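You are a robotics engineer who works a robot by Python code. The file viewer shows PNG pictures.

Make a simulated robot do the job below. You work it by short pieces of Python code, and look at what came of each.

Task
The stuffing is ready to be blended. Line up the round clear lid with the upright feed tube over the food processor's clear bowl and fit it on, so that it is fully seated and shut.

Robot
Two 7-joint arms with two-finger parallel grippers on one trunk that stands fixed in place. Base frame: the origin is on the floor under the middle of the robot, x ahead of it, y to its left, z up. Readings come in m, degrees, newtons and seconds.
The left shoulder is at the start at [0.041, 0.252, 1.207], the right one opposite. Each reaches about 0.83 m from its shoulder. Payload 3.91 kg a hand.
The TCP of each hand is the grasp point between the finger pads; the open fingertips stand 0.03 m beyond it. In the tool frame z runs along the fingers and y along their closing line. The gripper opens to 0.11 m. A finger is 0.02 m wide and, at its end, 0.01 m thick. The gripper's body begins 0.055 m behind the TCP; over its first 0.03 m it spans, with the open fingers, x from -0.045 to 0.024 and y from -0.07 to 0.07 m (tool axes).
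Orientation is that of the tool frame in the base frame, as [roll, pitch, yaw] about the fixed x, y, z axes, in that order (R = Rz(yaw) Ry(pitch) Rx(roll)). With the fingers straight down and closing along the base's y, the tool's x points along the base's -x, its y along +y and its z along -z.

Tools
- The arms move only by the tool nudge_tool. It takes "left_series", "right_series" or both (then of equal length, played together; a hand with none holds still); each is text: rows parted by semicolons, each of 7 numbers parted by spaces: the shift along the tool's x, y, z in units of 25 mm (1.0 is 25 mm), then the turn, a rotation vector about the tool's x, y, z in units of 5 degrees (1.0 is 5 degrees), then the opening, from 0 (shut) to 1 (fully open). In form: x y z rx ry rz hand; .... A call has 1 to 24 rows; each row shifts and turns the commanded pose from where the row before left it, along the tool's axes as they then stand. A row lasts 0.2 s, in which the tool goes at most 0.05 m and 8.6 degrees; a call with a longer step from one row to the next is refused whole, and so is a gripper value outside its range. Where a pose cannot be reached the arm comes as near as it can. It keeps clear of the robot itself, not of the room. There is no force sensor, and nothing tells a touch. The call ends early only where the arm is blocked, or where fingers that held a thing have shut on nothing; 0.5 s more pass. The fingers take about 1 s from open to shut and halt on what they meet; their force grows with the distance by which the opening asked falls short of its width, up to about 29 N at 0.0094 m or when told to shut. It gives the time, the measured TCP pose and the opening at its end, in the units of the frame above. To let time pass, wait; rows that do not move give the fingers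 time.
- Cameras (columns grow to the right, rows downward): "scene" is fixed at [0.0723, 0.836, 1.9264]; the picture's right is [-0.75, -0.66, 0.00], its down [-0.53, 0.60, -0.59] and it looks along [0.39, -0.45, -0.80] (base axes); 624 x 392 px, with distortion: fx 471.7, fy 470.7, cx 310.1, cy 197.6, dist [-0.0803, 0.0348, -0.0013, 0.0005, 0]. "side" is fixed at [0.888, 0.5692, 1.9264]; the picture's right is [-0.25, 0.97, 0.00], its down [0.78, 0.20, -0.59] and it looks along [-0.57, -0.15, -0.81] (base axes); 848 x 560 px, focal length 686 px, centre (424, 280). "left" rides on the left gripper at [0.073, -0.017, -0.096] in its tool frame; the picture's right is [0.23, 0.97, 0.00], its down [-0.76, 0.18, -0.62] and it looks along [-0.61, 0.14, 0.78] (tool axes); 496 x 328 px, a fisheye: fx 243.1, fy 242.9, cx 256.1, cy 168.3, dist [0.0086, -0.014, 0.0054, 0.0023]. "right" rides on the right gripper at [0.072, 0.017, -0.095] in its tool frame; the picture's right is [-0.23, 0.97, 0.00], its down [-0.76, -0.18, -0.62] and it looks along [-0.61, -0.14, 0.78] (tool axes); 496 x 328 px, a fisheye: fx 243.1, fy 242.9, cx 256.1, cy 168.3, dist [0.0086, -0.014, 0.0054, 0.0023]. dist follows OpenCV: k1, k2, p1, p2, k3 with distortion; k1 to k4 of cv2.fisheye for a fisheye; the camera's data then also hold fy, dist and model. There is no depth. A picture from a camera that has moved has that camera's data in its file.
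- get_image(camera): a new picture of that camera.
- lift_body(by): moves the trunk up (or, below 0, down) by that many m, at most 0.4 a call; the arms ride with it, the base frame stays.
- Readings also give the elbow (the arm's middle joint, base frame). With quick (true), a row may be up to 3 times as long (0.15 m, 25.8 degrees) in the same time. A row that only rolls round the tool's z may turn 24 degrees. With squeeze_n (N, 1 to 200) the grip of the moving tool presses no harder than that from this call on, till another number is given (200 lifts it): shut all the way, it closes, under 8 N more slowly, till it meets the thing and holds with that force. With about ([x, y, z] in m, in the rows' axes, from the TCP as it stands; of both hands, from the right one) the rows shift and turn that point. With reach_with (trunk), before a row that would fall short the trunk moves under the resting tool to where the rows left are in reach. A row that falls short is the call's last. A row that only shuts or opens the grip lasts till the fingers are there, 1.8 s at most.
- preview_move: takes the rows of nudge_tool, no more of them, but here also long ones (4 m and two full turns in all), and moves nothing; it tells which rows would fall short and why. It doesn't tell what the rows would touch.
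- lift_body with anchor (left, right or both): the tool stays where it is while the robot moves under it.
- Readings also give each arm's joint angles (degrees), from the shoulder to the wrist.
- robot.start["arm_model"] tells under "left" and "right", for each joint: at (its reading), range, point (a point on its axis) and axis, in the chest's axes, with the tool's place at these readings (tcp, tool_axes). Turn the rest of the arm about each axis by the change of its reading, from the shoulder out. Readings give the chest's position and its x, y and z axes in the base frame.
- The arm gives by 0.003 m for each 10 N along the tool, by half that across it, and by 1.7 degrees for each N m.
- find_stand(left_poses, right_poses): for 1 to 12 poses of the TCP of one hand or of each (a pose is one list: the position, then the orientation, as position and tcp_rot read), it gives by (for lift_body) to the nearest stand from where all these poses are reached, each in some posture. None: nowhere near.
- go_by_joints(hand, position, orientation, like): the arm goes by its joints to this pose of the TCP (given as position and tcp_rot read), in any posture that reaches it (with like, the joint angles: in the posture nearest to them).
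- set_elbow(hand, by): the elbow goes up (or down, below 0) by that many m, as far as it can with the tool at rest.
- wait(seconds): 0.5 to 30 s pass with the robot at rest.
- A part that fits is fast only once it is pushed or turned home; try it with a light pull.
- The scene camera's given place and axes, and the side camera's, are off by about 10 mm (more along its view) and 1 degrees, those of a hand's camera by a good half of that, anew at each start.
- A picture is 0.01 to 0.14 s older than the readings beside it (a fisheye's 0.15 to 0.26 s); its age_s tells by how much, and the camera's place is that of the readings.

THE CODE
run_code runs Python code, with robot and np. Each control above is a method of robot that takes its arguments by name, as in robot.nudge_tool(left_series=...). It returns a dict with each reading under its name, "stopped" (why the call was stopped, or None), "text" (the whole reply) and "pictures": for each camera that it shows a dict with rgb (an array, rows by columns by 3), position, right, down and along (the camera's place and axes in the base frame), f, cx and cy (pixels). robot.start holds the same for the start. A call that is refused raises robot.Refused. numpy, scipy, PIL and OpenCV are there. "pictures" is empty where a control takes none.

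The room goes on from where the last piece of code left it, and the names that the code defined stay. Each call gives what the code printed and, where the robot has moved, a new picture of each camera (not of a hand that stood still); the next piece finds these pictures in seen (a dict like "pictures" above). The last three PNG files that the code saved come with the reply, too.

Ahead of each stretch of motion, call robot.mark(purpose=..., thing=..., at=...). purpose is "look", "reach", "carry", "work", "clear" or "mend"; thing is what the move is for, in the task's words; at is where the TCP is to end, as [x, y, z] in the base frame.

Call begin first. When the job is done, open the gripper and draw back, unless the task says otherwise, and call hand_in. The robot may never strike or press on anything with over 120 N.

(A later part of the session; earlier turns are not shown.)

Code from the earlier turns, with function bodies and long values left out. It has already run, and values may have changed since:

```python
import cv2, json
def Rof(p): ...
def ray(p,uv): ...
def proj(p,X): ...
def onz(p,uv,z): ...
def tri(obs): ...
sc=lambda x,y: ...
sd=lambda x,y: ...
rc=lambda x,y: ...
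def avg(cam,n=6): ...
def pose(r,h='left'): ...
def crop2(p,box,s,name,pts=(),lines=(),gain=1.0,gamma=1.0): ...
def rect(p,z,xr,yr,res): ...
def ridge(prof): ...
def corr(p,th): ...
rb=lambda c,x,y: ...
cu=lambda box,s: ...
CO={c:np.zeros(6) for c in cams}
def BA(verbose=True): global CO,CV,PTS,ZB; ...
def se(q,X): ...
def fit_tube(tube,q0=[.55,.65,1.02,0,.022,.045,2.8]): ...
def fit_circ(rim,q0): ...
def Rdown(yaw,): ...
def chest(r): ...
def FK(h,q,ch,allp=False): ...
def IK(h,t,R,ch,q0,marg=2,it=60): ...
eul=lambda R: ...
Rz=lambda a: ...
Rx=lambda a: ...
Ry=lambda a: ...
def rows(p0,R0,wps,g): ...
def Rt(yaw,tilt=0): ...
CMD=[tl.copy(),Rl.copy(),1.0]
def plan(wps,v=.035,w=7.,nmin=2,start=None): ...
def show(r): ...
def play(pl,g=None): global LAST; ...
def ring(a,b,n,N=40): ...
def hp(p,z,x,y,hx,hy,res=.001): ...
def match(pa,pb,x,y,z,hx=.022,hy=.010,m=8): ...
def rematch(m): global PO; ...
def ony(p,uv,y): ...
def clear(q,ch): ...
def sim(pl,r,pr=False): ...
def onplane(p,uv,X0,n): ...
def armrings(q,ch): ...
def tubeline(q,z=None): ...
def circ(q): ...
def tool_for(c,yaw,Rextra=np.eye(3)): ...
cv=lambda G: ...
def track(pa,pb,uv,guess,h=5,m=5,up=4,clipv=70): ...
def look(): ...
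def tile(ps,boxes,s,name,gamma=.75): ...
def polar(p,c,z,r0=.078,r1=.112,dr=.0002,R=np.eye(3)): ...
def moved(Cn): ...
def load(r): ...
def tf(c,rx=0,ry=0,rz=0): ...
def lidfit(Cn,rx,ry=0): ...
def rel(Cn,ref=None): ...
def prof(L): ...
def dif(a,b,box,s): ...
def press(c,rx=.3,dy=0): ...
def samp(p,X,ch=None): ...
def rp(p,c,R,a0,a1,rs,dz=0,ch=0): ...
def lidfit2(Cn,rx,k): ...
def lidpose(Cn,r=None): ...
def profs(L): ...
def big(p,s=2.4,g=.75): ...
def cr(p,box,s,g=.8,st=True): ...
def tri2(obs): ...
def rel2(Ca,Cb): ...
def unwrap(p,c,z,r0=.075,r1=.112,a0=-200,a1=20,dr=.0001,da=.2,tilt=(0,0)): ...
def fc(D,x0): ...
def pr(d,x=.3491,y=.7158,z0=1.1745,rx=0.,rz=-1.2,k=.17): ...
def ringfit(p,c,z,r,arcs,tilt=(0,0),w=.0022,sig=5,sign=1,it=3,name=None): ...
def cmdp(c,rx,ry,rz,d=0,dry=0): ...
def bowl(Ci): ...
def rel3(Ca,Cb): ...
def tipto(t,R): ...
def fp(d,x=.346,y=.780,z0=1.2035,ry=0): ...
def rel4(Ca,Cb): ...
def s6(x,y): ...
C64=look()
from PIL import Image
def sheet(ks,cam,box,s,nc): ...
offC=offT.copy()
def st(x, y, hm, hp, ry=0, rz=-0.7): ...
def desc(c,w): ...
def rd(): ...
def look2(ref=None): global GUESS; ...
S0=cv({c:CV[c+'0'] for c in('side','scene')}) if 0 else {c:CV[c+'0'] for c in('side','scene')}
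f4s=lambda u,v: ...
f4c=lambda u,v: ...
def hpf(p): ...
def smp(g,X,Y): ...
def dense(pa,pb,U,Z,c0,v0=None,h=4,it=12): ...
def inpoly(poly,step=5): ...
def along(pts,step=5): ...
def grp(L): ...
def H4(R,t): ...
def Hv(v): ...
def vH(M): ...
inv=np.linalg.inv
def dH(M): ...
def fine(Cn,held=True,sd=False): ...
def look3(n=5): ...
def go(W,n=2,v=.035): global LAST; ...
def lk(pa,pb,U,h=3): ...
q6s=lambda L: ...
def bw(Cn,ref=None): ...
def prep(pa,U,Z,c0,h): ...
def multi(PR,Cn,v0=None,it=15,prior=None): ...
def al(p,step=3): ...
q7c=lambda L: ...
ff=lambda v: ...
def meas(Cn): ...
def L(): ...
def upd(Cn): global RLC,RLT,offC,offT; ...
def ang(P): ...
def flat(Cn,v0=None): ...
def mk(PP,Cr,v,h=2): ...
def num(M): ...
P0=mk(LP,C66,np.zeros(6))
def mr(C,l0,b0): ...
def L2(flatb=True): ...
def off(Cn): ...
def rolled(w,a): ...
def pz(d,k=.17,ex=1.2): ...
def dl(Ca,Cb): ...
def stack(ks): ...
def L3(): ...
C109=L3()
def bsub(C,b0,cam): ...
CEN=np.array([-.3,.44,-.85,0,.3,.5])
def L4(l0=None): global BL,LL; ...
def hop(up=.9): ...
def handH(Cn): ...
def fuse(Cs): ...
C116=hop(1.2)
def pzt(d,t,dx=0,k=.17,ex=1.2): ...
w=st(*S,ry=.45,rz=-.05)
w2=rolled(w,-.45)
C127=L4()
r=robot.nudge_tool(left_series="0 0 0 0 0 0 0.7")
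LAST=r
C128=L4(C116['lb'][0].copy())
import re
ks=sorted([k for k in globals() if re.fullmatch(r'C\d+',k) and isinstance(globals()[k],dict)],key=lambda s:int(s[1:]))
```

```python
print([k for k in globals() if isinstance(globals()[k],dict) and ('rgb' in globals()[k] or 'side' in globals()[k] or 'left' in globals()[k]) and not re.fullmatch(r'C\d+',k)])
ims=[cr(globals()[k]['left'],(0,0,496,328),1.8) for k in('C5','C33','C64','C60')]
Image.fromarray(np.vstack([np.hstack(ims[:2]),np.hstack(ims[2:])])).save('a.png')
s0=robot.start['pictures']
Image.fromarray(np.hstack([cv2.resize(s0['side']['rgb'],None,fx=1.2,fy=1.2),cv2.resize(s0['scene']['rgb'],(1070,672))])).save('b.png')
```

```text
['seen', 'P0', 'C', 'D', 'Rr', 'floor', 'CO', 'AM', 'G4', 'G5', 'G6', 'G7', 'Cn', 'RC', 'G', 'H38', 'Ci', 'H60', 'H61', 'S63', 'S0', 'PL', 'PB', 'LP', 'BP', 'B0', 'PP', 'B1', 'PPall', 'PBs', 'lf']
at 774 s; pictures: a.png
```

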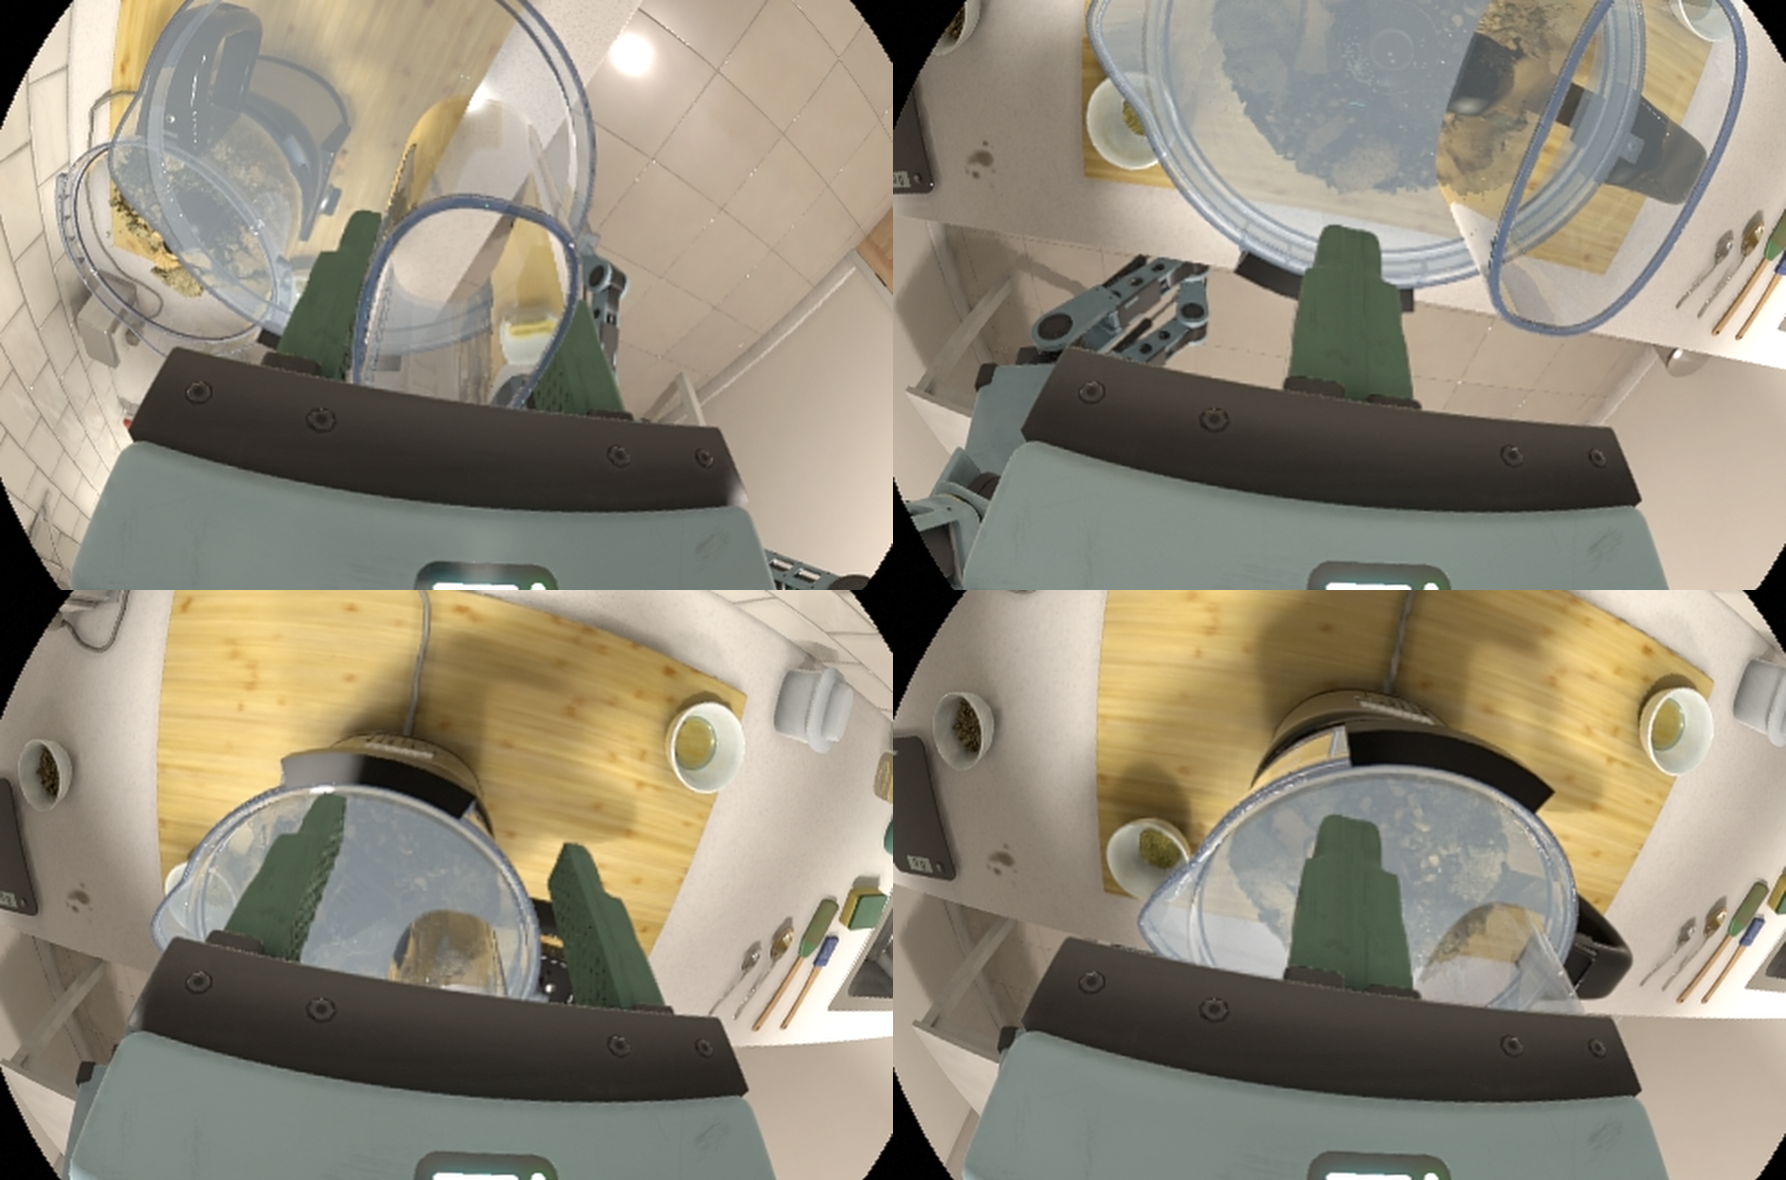

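```python
import os
print(os.getcwd(),os.listdir('.'))
print({k:(type(v),list(v.keys()) if isinstance(v,dict) else None) for k,v in P0.items()} if isinstance(P0,dict) else None)
Image.fromarray(np.hstack([cv2.resize(s0['side']['rgb'],(1018,672)),cv2.resize(s0['scene']['rgb'],(1070,672))])).save('start2.png')
for k in ('G4','G5','G6','G7','S0','S63','AM','H38','H60'):
    v=globals()[k];print(k,list(v.keys()))
```

```text
/workdir/runs/start0 ['s3.png', 'now.json', '.link', 'now_scene.png', '.new', 'a.png', '.mark', 'c.png', '.shown', 's2.png', 's1.png', 'now_left.png', 'printed.txt', 'pics', 'now_side.png', 'b.png']
{'side': (<class 'tuple'>, None), 'scene': (<class 'tuple'>, None)}
G4 ['left', 'side', 'scene']
G5 ['left', 'side', 'scene', 'right']
G6 ['left', 'side', 'scene']
G7 ['left', 'side', 'scene']
S0 ['side', 'scene']
S63 ['position', 'right', 'down', 'along', 'f', 'cx', 'cy', 'age_s', 'rgb', 'cam']
AM ['left', 'right']
H38 ['position', 'right', 'down', 'along', 'f', 'cx', 'cy', 'fy', 'dist', 'model', 'age_s', 'rgb', 'cam']
H60 ['position', 'right', 'down', 'along', 'f', 'cx', 'cy', 'fy', 'dist', 'model', 'age_s', 'rgb', 'cam']
at 774 s; pictures: none, as the robot has not moved
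```

View /workdir/runs/start0/start2.png

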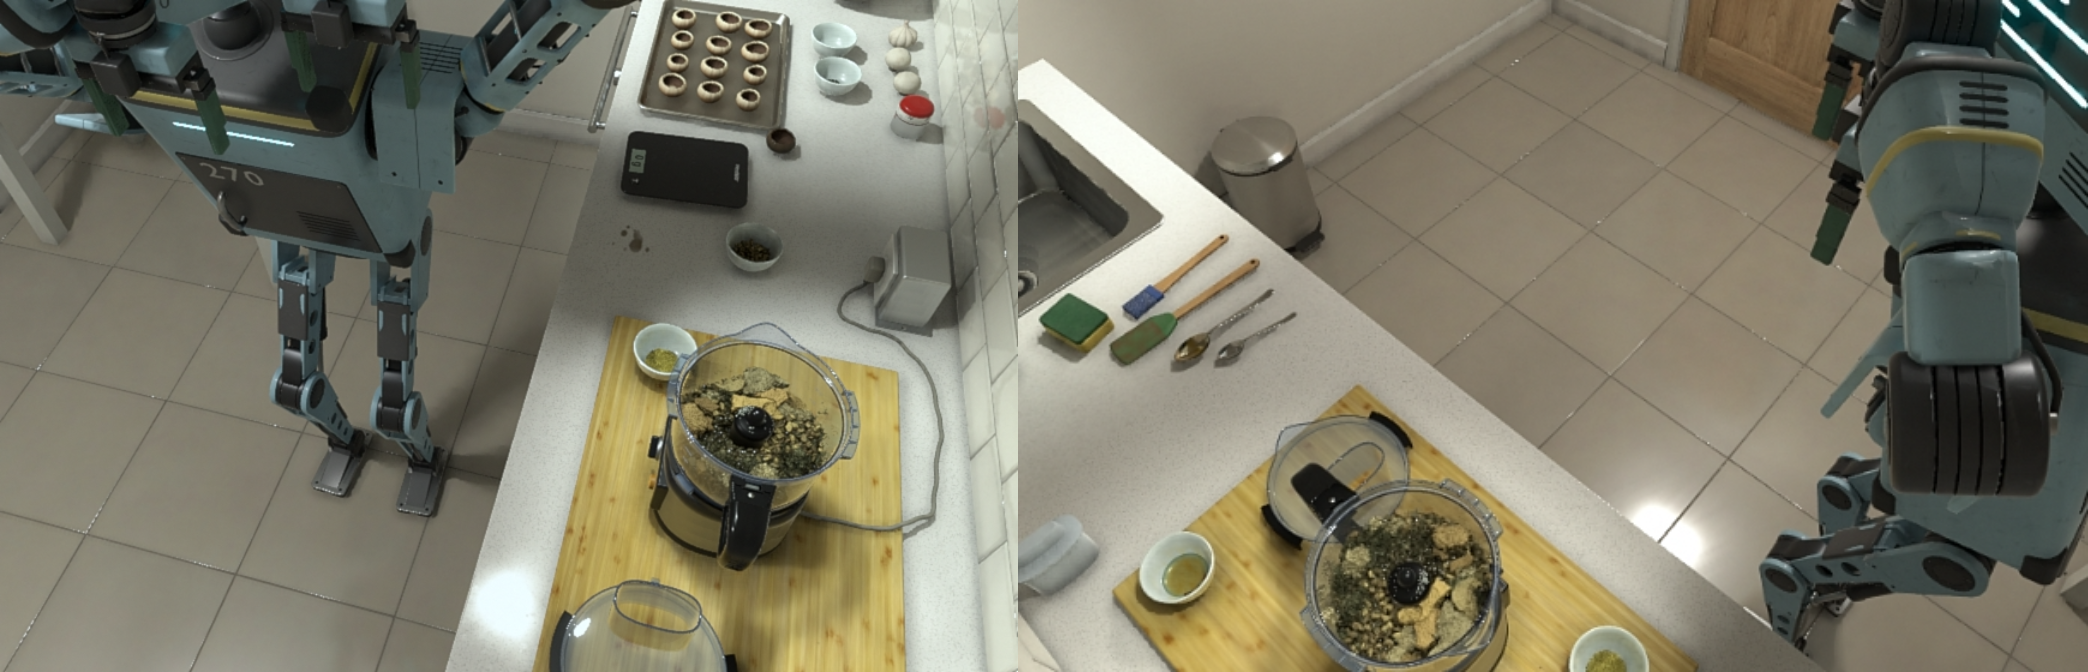

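```python
print(LAST['time'], CMD[2])
A=S0['side'] if isinstance(S0['side'],dict) else s0['side'];B=S0['scene'] if isinstance(S0['scene'],dict) else s0['scene']
r1=np.hstack([cr(A,(675,315,735,395),8),cr(A,(540,280,600,360),8),cr(C128['side'],(675,315,735,395),8),cr(C128['side'],(540,280,600,360),8)])
r2=np.hstack([cr(B,(190,225,250,305),8),cr(B,(125,270,185,350),8),cr(B,(235,265,295,345),8),cr(A,(445,480,505,560),8)])
Image.fromarray(np.vstack([r1,r2])).save('a.png')
```

```text
774.1 0.7
at 774 s; pictures: a.png
```

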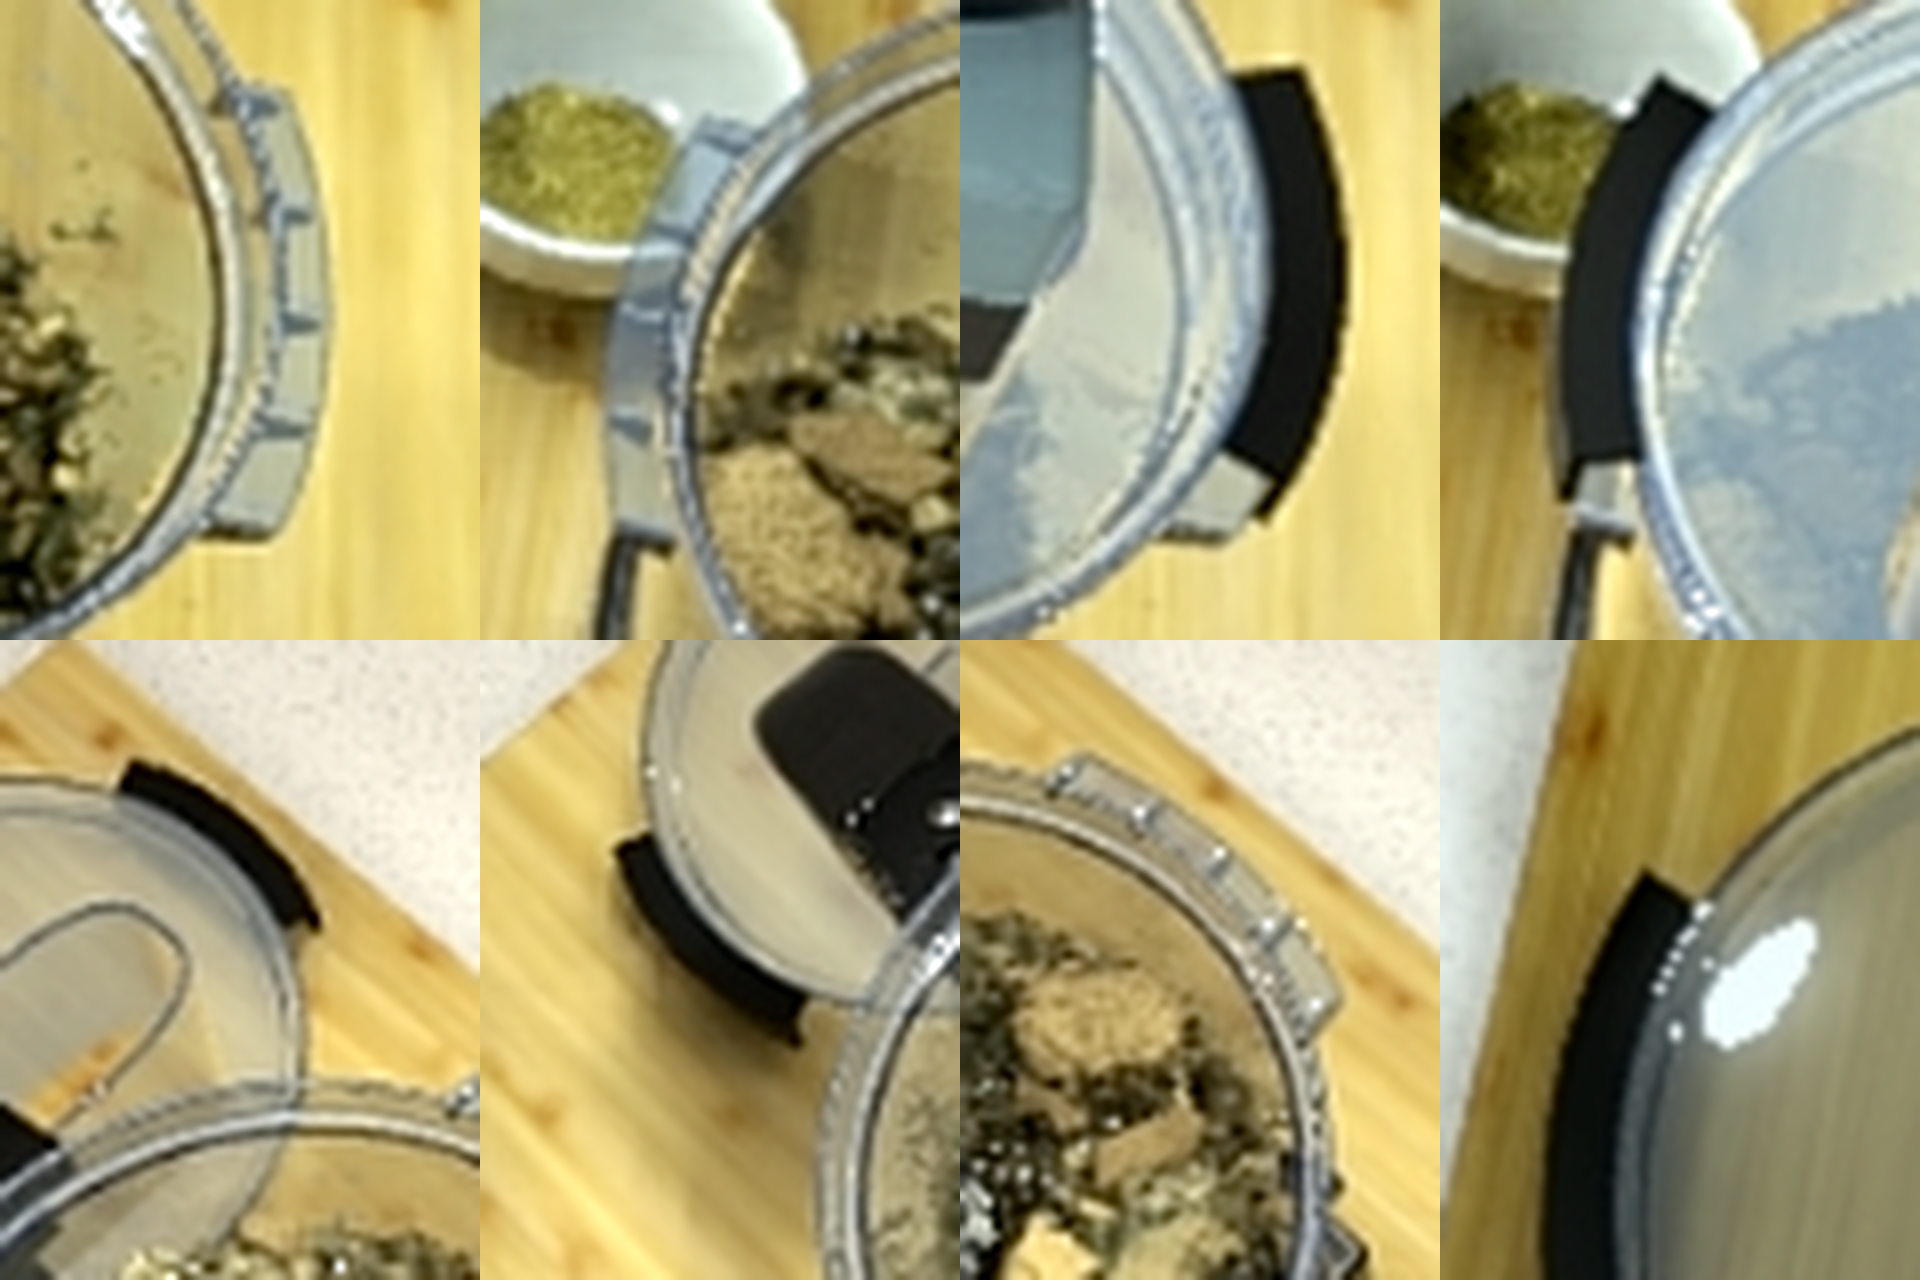

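```python
fs=[k for k,v in globals().items() if callable(v) and getattr(v,'__module__',None)==st.__module__]
print(fs)
for k in ks:
    C=globals()[k];r_=np.array(C['left']['right']);print(k,round(np.degrees(np.arctan2(r_[1],r_[0])),1),end=' | ')
```

```text
['crop', 'Kof', 'Rof', 'ray', 'proj', 'onz', 'tri', 'sc', 'sd', 'rc', 'L', 'avg', 'pose', 'crop2', 'rect', 'ridge', 'f', 'corr', 'rb', 'cu', 'lc', 'f4', 'f7', 'f25', 'BA', 's10', 'd7', 'r12', 'se', 'fit_tube', 'fit_circ', 'Rdown', 'chest', 'FK', 'IK', 'eul', 'Rz', 'Rx', 'Ry', 'rows', 'Rt', 'plan', 'show', 'play', 'ring', 'armrings', 'l7', 'hp', 'match', 'rematch', 'ony', 'clear', 'sim', 'onplane', 'off', 'tubeline', 'circ', 'm4', 'e5', 'e8', 'tool_for', 'cv', 'a5', 'b5', 'b65', 'a7', 'b6', 'track', 'lidpose', 'look', 'tile', 'polar', 'moved', 'load', 'tf', 'press', 'h32', 'lidfit', 'rel', 'prof', 'dif', 'samp', 'rp', 'lidfit2', 'pr', 'profs', 'big', 'cr', 'tri2', 'rel2', 'unwrap', 'fc', 'ringfit', 'cmdp', 'bowl', 'rel3', 'tipto', 'fp', 'rel4', 's6', 'sheet', 'st', 'desc', 'rd', 'look2', 'f4s', 'f4c', 'hpf', 'smp', 'dense', 'inpoly', 'along', 'grp', 'H4', 'Hv', 'vH', 'dH', 'fine', 'look3', 'go', 'lk', 'q6s', 'bw', 'prep', 'multi', 'al', 'q7c', 'ff', 'meas', 'upd', 'ang', 'flat', 'mk', 'num', 'mr', 'L2', 'rolled', 'pz', 'dl', 'stack', 'L3', 'bsub', 'ev', 'L4', 'hop', 'handH', 'fuse', 'pzt']
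C5 -63.6 | C6 12.7 | C7 12.7 | C8 12.5 | C9 12.8 | C10 12.3 | C11 13.2 | C12 12.8 | C13 12.6 | C14 12.6 | C15 12.5 | C16 12.1 | C17 12.6 | C18 12.8 | C19 12.6 | C20 12.2 | C21 12.9 | C22 12.5 | C23 12.7 | C24 12.6 | C25 12.5 | C26 12.3 | C27 12.1 | C28 12.6 | C29 12.8 | C30 12.7 | C31 12.6 | C32 12.5 | C33 12.5 | C34 12.5 | C35 12.4 | C36 12.6 | C37 12.6 | C38 12.6 | C39 12.4 | C40 12.8 | C41 12.2 | C42 12.1 | C43 12.2 | C44 12.2 | C45 12.6 | C46 12.8 | C47 12.9 | C48 13.0 | C49 13.2 | C50 13.1 | C51 13.4 | C52 12.7 | C53 13.2 | C54 13.5 | C55 13.3 | C56 13.3 | C57 13.1 | C58 13.0 | C59 12.9 | C60 13.2 | C61 13.1 | C62 13.0 | C63 13.2 | C64 12.4 | C65 12.8 | C66 13.4 | C67 13.5 | C68 13.4 | C69 13.5 | C70 13.6 | C71 13.4 | C72 13.6 | C73 13.9 | C74 14.0 | C75 14.3 | C76 10.7 | C77 14.5 | C78 14.9 | C79 14.8 | C80 14.5 | C81 14.4 | C82 14.5 | C83 14.5 | C84 14.5 | C85 14.4 | C86 14.4 | C87 14.5 | C88 14.5 | C89 14.5 | C90 14.4 | C91 14.5 | C92 14.6 | C93 15.0 | C94 15.1 | C95 15.0 | C96 14.9 | C97 15.0 | C98 15.0 | C99 17.1 | C100 14.7 | C101 14.8 | C102 15.3 | C103 15.2 | C104 15.1 | C105 15.3 | C106 19.5 | C107 19.6 | C108 19.7 | C109 19.8 | C110 14.2 | C111 14.3 | C112 14.5 | C113 14.4 | C114 14.4 | C115 14.4 | C116 14.4 | C117 14.6 | C118 14.5 | C119 13.6 | C120 14.2 | C121 14.0 | C122 14.6 | C123 14.2 | C124 14.0 | C125 14.1 | C126 14.1 | C127 13.7 | C128 13.7 |
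at 774 s; pictures: none, as the robot has not moved
```

```python
SD=corr(dict(avg('side',10),cam='side'),CO['side'])
SA=dict(SD,rgb=(S0['side']['rgb'] if isinstance(S0['side'],dict) else s0['side']['rgb']))
cen=np.array([.3502-.0004,.7166+.0006])
def unw(p,z,a0,a1,r0=.085,r1=.125,c=cen,pd=14,pm=8,grid=True):
    a=np.radians(np.arange(a0,a1,1/pd));r=np.arange(r1,r0,-1e-3/pm)
    Aa,Rr_=np.meshgrid(a,r);X=np.stack([c[0]+Rr_*np.cos(Aa),c[1]+Rr_*np.sin(Aa),Aa*0+z],-1)
    uv=proj(p,X.reshape(-1,3)).reshape(*Aa.shape,2).astype(np.float32)
    im=cv2.remap(p['rgb'],uv[...,0],uv[...,1],cv2.INTER_LANCZOS4)
    im=(255*(im/255.)**.75).astype(np.uint8).copy()
    if grid:
        for d in range(int(np.ceil(a0)),int(a1)):
            x=int(round((d-a0)*pd));h=14 if d%10==0 else 9 if d%5==0 else 4
            cv2.line(im,(x,0),(x,h),(255,0,0),1)
            if d%10==0:cv2.putText(im,str(d),(x-12,28),0,.45,(255,0,0),1)
    return im
rowsI=[np.hstack([unw(p,z,57,123),unw(p,z,237,303)]) for p,z in((SA,1.160),(SD,1.160),(SD,1.169))]
rowsI.append(np.hstack([unw(SA,1.165,147,213,r0=.08,r1=.12),unw(SD,1.172,147,213,r0=.08,r1=.12)]))
h=min(r.shape[1] for r in rowsI)
Image.fromarray(np.vstack([r[:,:h] for r in rowsI])).save('a.png')
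```

```text
at 774 s; pictures: a.png
```

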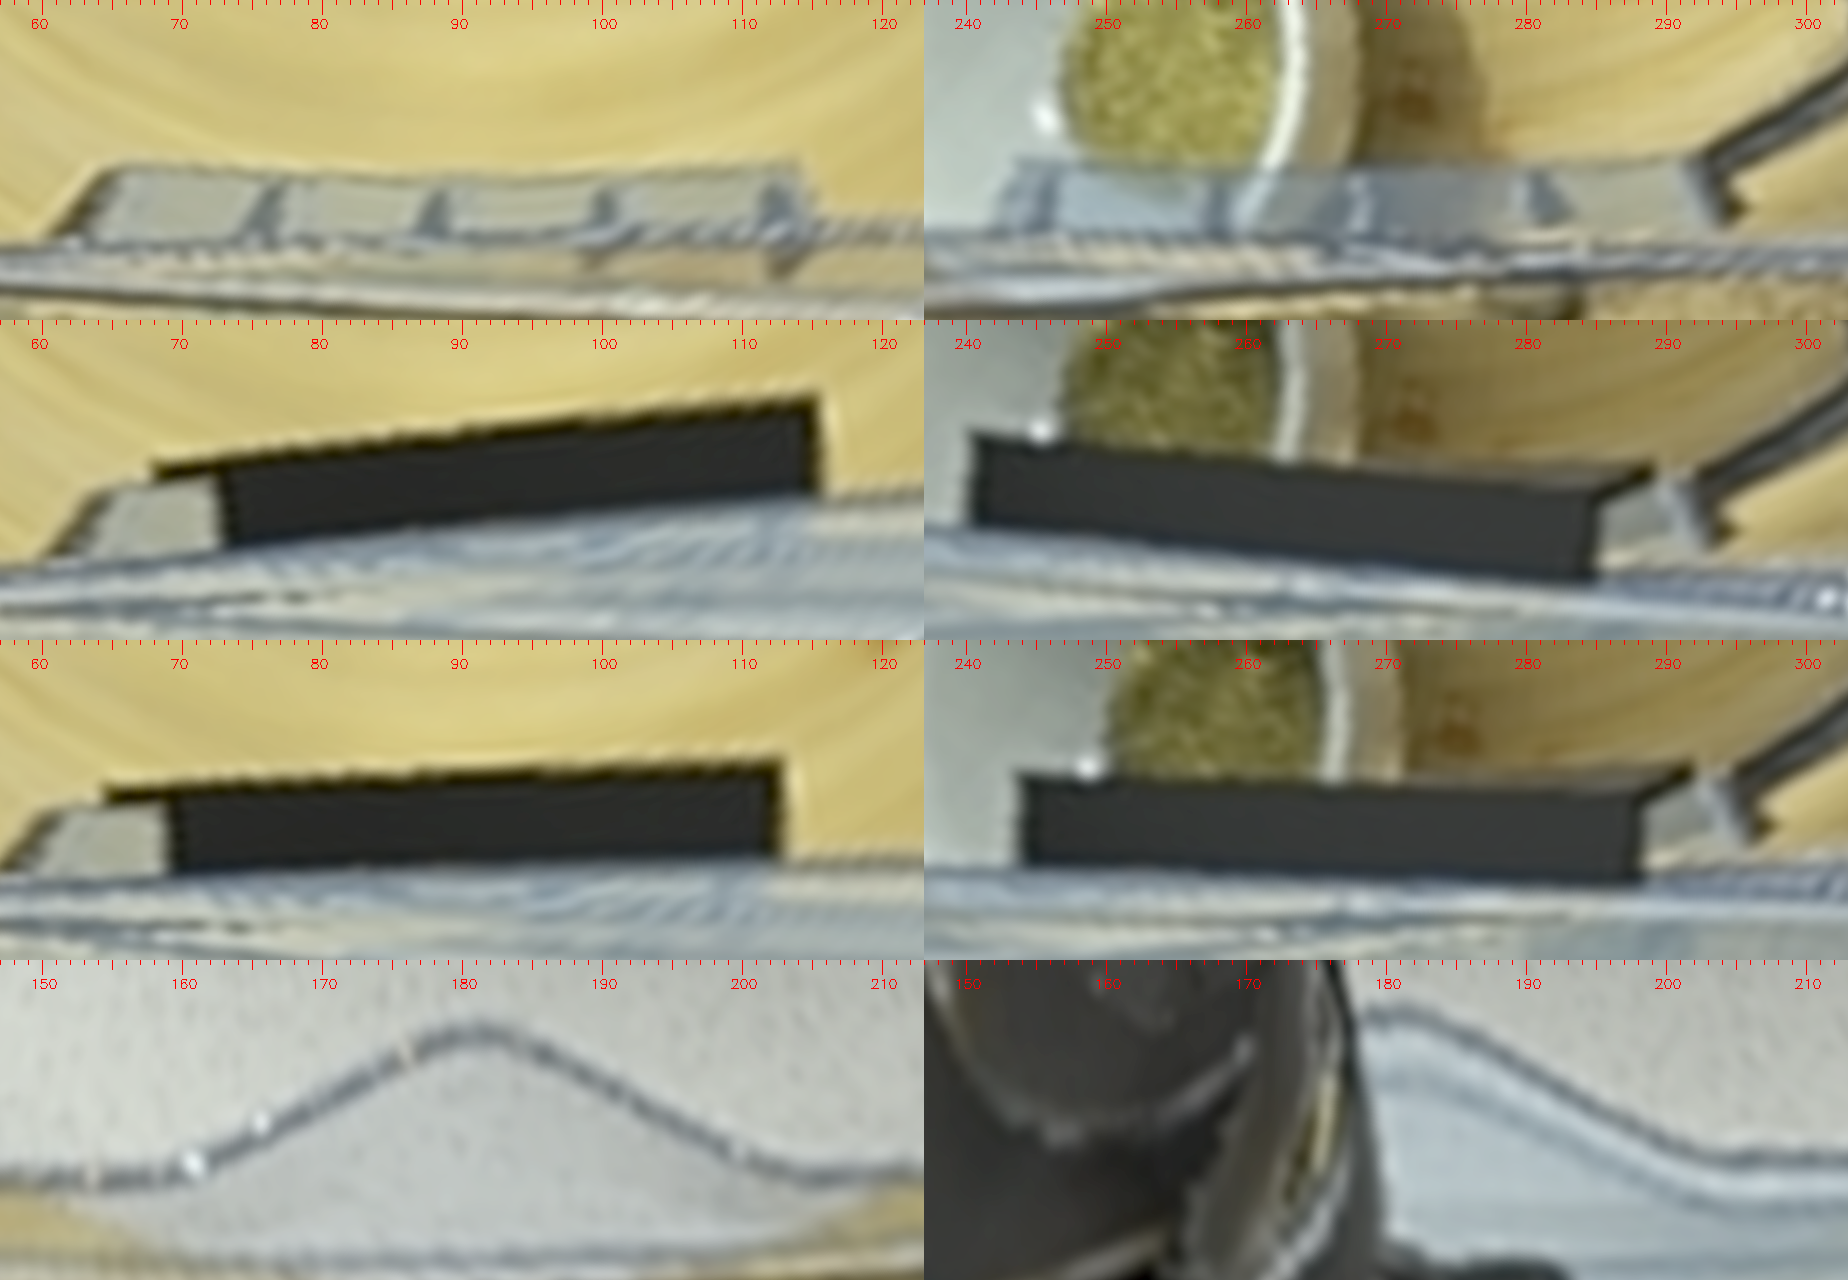

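```python
LC=corr(dict(avg('left',8),cam='left'),CO['left'])
def top(p,z,c,w,h,pm=8):
    xs=c[0]+np.arange(-w,w,1e-3/pm);ys=c[1]+np.arange(h,-h,-1e-3/pm)
    Xg,Yg=np.meshgrid(xs,ys);X=np.stack([Xg,Yg,Xg*0+z],-1)
    uv=proj(p,X.reshape(-1,3)).reshape(*Xg.shape,2).astype(np.float32)
    im=cv2.remap(p['rgb'],uv[...,0],uv[...,1],cv2.INTER_LANCZOS4)
    return (255*(im/255.)**.65).astype(np.uint8).copy()
R_=[np.hstack([unw(SA,1.160,-22,22,r0=.08,r1=.125,pd=14),unw(SD,1.160,-22,22,r0=.08,r1=.125),unw(C127['side'],1.160,-22,22,r0=.08,r1=.125)]),
    np.hstack([unw(LC,1.168,147,213,r0=.08,r1=.125),unw(C127['left'],1.168,147,213,r0=.08,r1=.125)]),
    np.hstack([unw(C64['side'],1.170,147,213,r0=.08,r1=.125),unw(SA,1.165,147,213,r0=.08,r1=.125)])]
h=min(r.shape[1] for r in R_)
Image.fromarray(np.vstack([r[:,:h] for r in R_])).save('a.png')
```

```text
at 774 s; pictures: a.png
```

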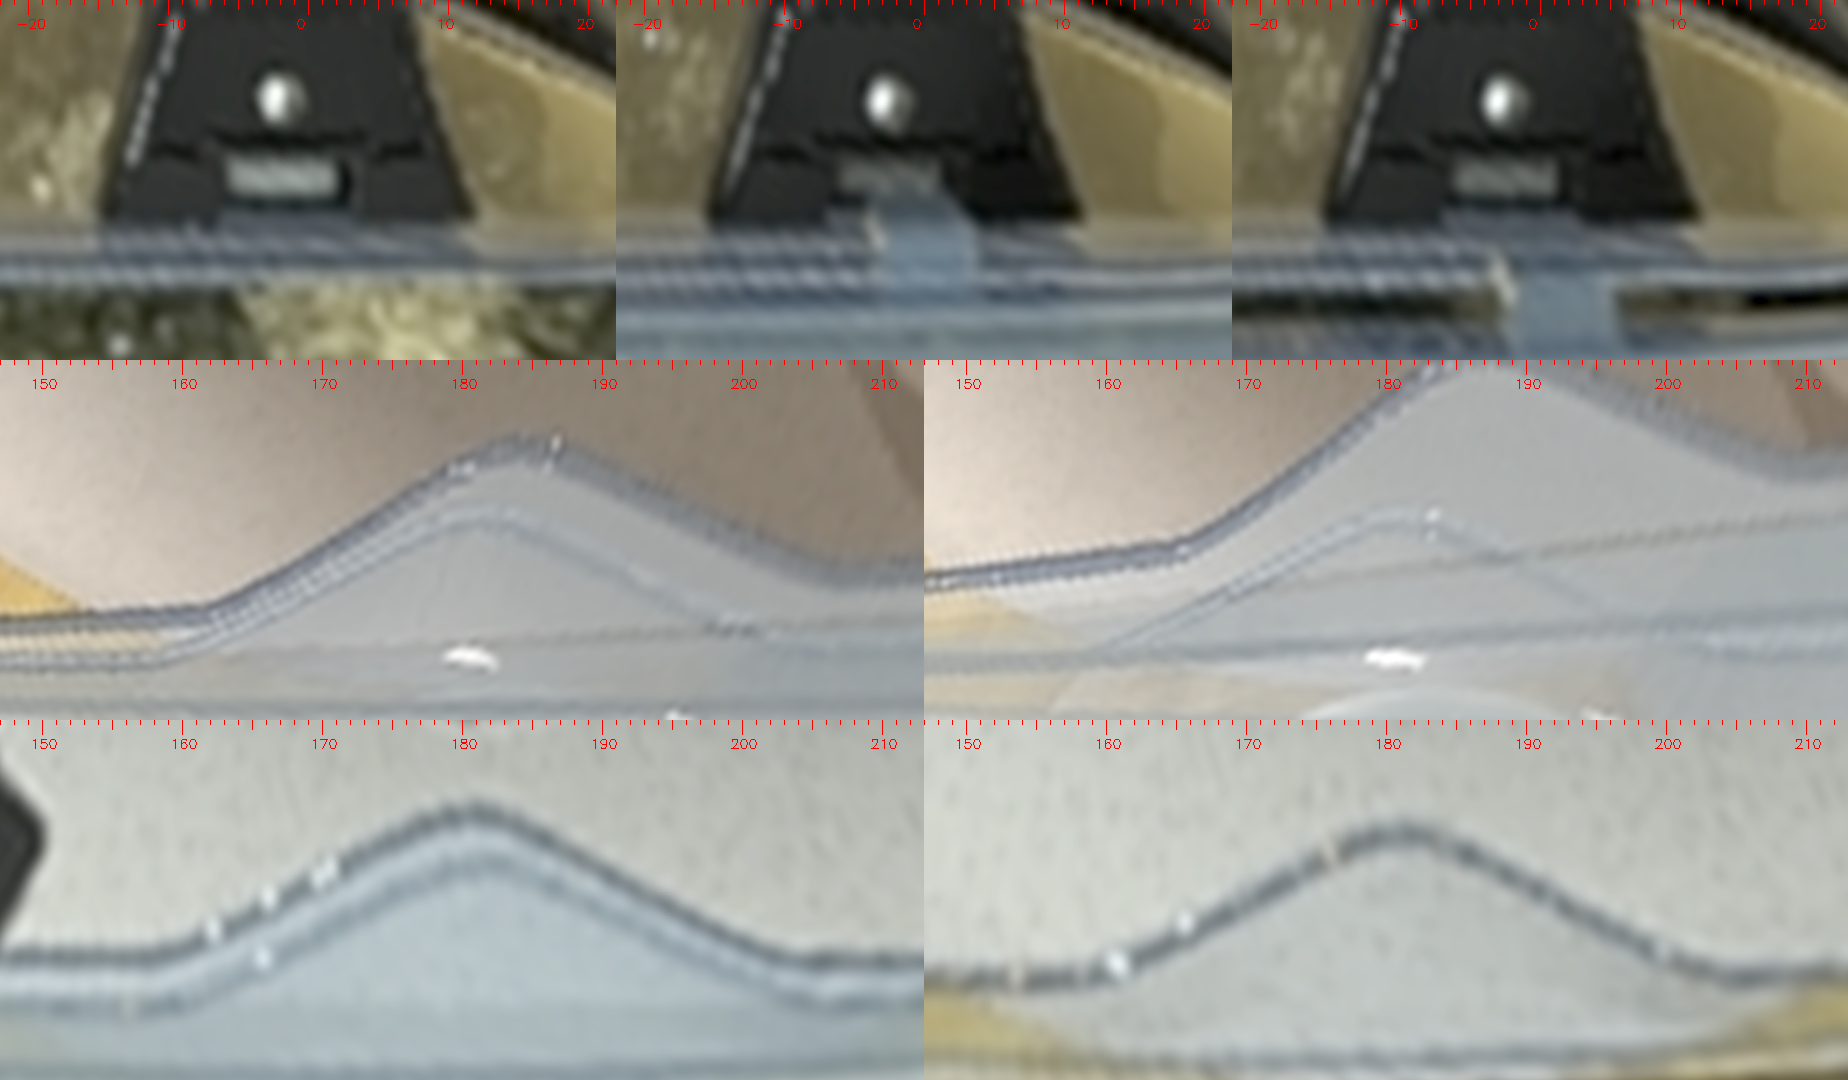

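```python
def aprof(p,z,a0,a1,r0,r1,c=cen,ch=None):
    a=np.arange(a0,a1,.02);r=np.linspace(r0,r1,12);Aa,Rr_=np.meshgrid(np.radians(a),r)
    X=np.stack([c[0]+Rr_*np.cos(Aa),c[1]+Rr_*np.sin(Aa),Aa*0+z],-1)
    uv=proj(p,X.reshape(-1,3)).reshape(*Aa.shape,2).astype(np.float32)
    g=p['rgb'].astype(np.float32).mean(2) if ch is None else p['rgb'][...,ch].astype(np.float32)
    return a,cv2.remap(g,uv[...,0],uv[...,1],cv2.INTER_CUBIC).mean(0)
def edge(p,z,a0,r0=.098,r1=.102,w=1.8):
    a,v=aprof(p,z,a0-w,a0+w,r0,r1);m=(v[:20].mean()+v[-20:].mean())/2;i=np.where(np.diff(np.sign(v-m))!=0)[0];return a[i[np.argmin(abs(a[i]-a0))]]
E=[edge(SD,1.1715,a) for a in(68,112,245,289.2)];print('clip',np.round(E,2),np.mean(E)-180, (E[0]+E[3])/2-180,(E[1]+E[2])/2-180)
def shift(p,q,z,a0,a1,r0,r1):
    a,v=aprof(p,z,a0,a1,r0,r1);b,u=aprof(q,z,a0-3,a1+3,r0,r1)
    cc=cv2.matchTemplate(u[None].astype(np.float32),v[None].astype(np.float32),cv2.TM_CCOEFF_NORMED)[0];return round(cc.argmax()*.02-3,2),round(float(cc.max()),3)
print('ledge+',shift(SA,SD,1.160,61,67,.097,.102),'ledge-',shift(SA,SD,1.160,291.0,293.8,.099,.102),'screw',shift(SA,SD,1.160,-6,2,.110,.116),'handle',shift(SA,SD,1.160,-19,15,.098,.100))
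for nm,(a0,a1) in dict(p=(60,120),m=(240,300)).items():
    a,v=aprof(SA,1.160,a0,a1,.100,.1022)
    from scipy.signal import find_peaks
    i,_=find_peaks(-v,prominence=8);print(nm,a[i].round(2))
R_=[np.hstack([unw(p,z,a-11,a+11,r0=.09,r1=.112,pd=21,pm=12) for a in(66,113,245,292)]) for p,z in((SA,1.159),(SD,1.159),(C127['side'],1.159),(SD,1.1715))]
Image.fromarray(np.vstack(R_)).save('a.png')
```

```text
clip [ 67.6  112.26 244.5  289.38] -1.5650000000004525 -1.5100000000010425 -1.6199999999998909
ledge+ (np.float64(-0.4), 0.994) ledge- (np.float64(-0.62), 0.997) screw (np.float64(-0.64), 0.999) handle (np.float64(-0.66), 0.826)
p [ 63.82  76.52  79.04  88.44 100.16 112.24]
m [245.76 254.62 258.06 266.62 269.82 281.08 293.94]
at 774 s; pictures: a.png
```

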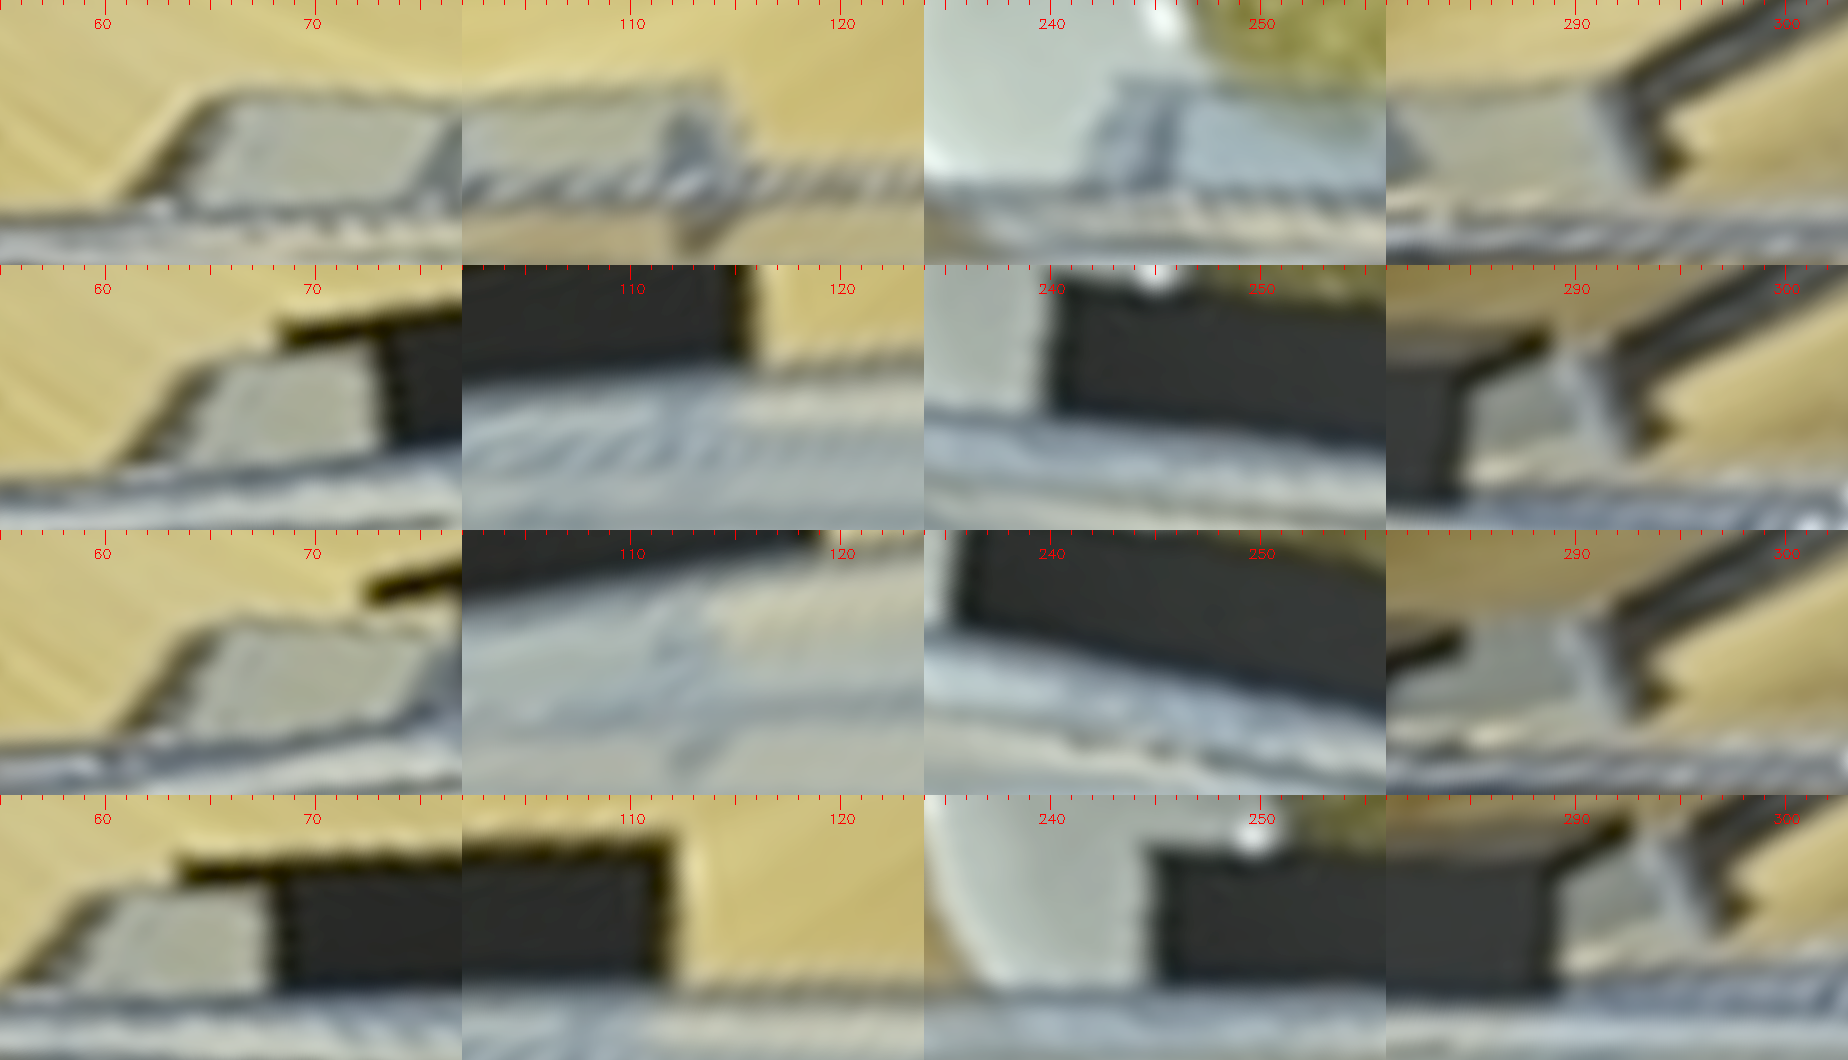

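```python
Wg=(CMD[0]+np.array([0.0002,0.0001,-.0105]),CMD[1].copy())
w_=st(-.12,-.51,10.2,9.71,.46,-.5)
cl=Wg[0]+Wg[1]@offC;print(Wg[0],cl,offC,(w_[0]-CMD[0])*1e3)
def yw(a,dz=0,dx=0,dy=0):
    R=Rz(a);return (cl+R@(Wg[0]-cl)+np.array([dx,dy,dz])*1e-3,R@Wg[1])
print(Rz(10).round(2))
for sg in(1,-1):
    pl=[Wg]+[yw(sg*a) for a in(10,20,30,40,50,55)]+[yw(sg*50,-20)]
    print(robot.preview_move(left_series=rows(CMD[0],CMD[1],pl,0.))['text'])
print(LAST['text'])
```

```text
[0.3947 0.7186 1.2041] [0.3503 0.7162 1.1734] [-0.0026 -0.0444  0.0308] [ 0.0052 -0.0004 -0.0023]
[[ 0.98 -0.17  0.  ]
 [ 0.17  0.98  0.  ]
 [ 0.    0.    1.  ]]
every row is in reach
every row is in reach
time: 774.1
left_position: [0.3946, 0.7189, 1.2163]
left_tcp_rot: [-179.9, -0.5, 90.1]
left_gripper_width: 0.0768
left_joint angles: [-9.9, 126.8, -0.9, 42.8, -44.8, 93.0, 53.6]
left_elbow: [0.164, 0.5212, 1.3654]
right_position: [0.2983, 0.0384, 1.3705]
right_tcp_rot: [179.9, 0.1, 180.0]
right_gripper_width: 0.11
right_joint angles: [144.7, 1.3, -65.7, 81.4, -54.0, 115.3, -83.5]
right_elbow: [0.3061, -0.2339, 1.4146]
left joints allow a turn about the tool's z of: [230.0, -130.0]
trunk travel left (down, up): [-0.463, 0.051]
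chest position: [0.0223, 0.0007, 1.2127]
chest axes: [[0.9481, 0.0, -0.3181], [0.0, 1.0, 0.0], [0.3181, 0.0, 0.9481]]
at 774 s; pictures: scene, side
```

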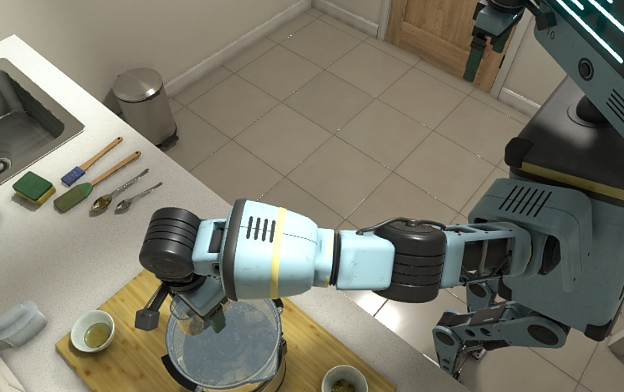

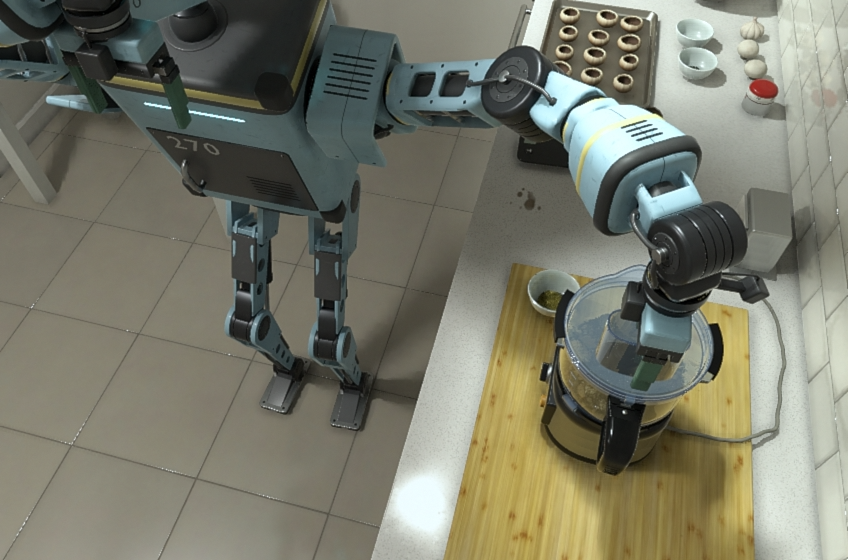

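```python
robot.mark(purpose="reach",thing="feed tube of the round clear lid",at=[float(v) for v in Wg[0]])
pl=plan([Wg],nmin=2)
r=robot.nudge_tool(left_series=rows(CMD[0],CMD[1],pl+[Wg],[.65,.58,0.]));LAST=r;CMD[:]=[Wg[0].copy(),Wg[1].copy(),0.]
print(r['time'],r['stopped'],r['left_gripper_width'],r['left_position'],r['left_tcp_rot'])
C129=L4()
from scipy.optimize import least_squares
def clipfit(p,a,z=1.1753,c0=None,show=False):
    """apparent centre and turn of the two clip plates in plane z"""
    c=np.array(cen if c0 is None else c0,float);a=a-1.565
    g=p['rgb'].astype(np.float32).mean(2)
    def cross(P,n,w):
        s=np.linspace(-w,w,81);X=np.c_[P[None]+s[:,None]*n[None],np.full(81,z)];uv=proj(p,X).astype(np.float32)
        v=cv2.remap(g,uv[None,:,0],uv[None,:,1],cv2.INTER_CUBIC)[0];d=np.gradient(cv2.GaussianBlur(v[None],(0,0),40*.0006/w)[0]);i=d.argmax()
        k=(abs(s-s[i])<.0015)&(d>0);return P+n*(d[k]**2@s[k])/(d[k]**2).sum() if k.any() else P,v[-1]-v[0]
    for w in(.006,.003,.0025):
        O=[];Ee=[]
        for b in(90,270):
            for t in np.linspace(-19,19,16):
                u=np.array([np.cos(np.radians(a+b+t)),np.sin(np.radians(a+b+t))]);P=c+.107*u
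                if u@(p['position'][:2]-P)<0:
                    q,k=cross(P,u,w)
                    if k>35:O.append(q)
            for sg in(-1,1):
                an=np.radians(a+b+sg*22.35);u=np.array([np.cos(an),np.sin(an)]);n=sg*np.array([-u[1],u[0]])
                for r_ in np.linspace(.0975,.1015,5):
                    q,k=cross(c+r_*u,n,w)
                    if k>35:Ee.append([*q,b+sg*22.35])
        O=np.array(O).reshape(-1,2);Ee=np.array(Ee).reshape(-1,3)
        def res(v):
            d=Ee[:,:2]-v[:2];e=(np.degrees(np.arctan2(d[:,1],d[:,0]))-v[2]-Ee[:,2]+180)%360-180
            return np.r_[(np.linalg.norm(O-v[:2],axis=1)-.107)*1e3,e*1.74]
        s=least_squares(res,[*c,a],loss='soft_l1',f_scale=.3,x_scale=[1e-3,1e-3,1]);c=s.x[:2];a=s.x[2]
    print(' clips: centre',((c-cen)*1e3).round(2),'turn %.2f'%(a+1.565),len(O),len(Ee),'rms %.2f'%s.fun.std());return np.r_[(c-cen)*1e3,a+1.565]
for C_ in(C128,C129,C116,C109): clipfit(C_['side'],C_['o'][5]+.36)
clipfit(C127['side'],0,1.1753+.0109)
bw(C129,C128)
```

```text
776.0 None 0.0517 [0.3931, 0.7185, 1.2042] [-179.9, -0.5, 90.1]
cmd  x 0.08 y -0.41 hm -0.30 hp -0.79 ry 0.46 rz -0.50
hand x -1.57 y -0.64 hm 0.26 hp -1.23 ry 0.43 rz -0.60
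 room [-0.83  0.64 -1.    0.    0.21 -0.45] 
 OFF centre [-0.45  0.08 -0.14 -0.   -0.09 -0.43] bowl [-0.09  0.11 -0.53] free [-0.25  0.09 -0.34  0.05  0.04 -0.5 ]
 clips: centre [-0.11 -0.22] turn 0.03 21 20 rms 0.18
 clips: centre [-0.41 -0.23] turn 0.07 21 20 rms 0.19
 clips: centre [ 0.32 -0.35] turn 0.96 19 20 rms 0.18
Traceback (most recent call last):
  File "code193", line 34, in <module>
    for C_ in(C128,C129,C116,C109): clipfit(C_['side'],C_['o'][5]+.36)
                                                       ~~^^^^^
KeyError: 'o'
at 780 s; pictures: scene, left, side, a.png
```

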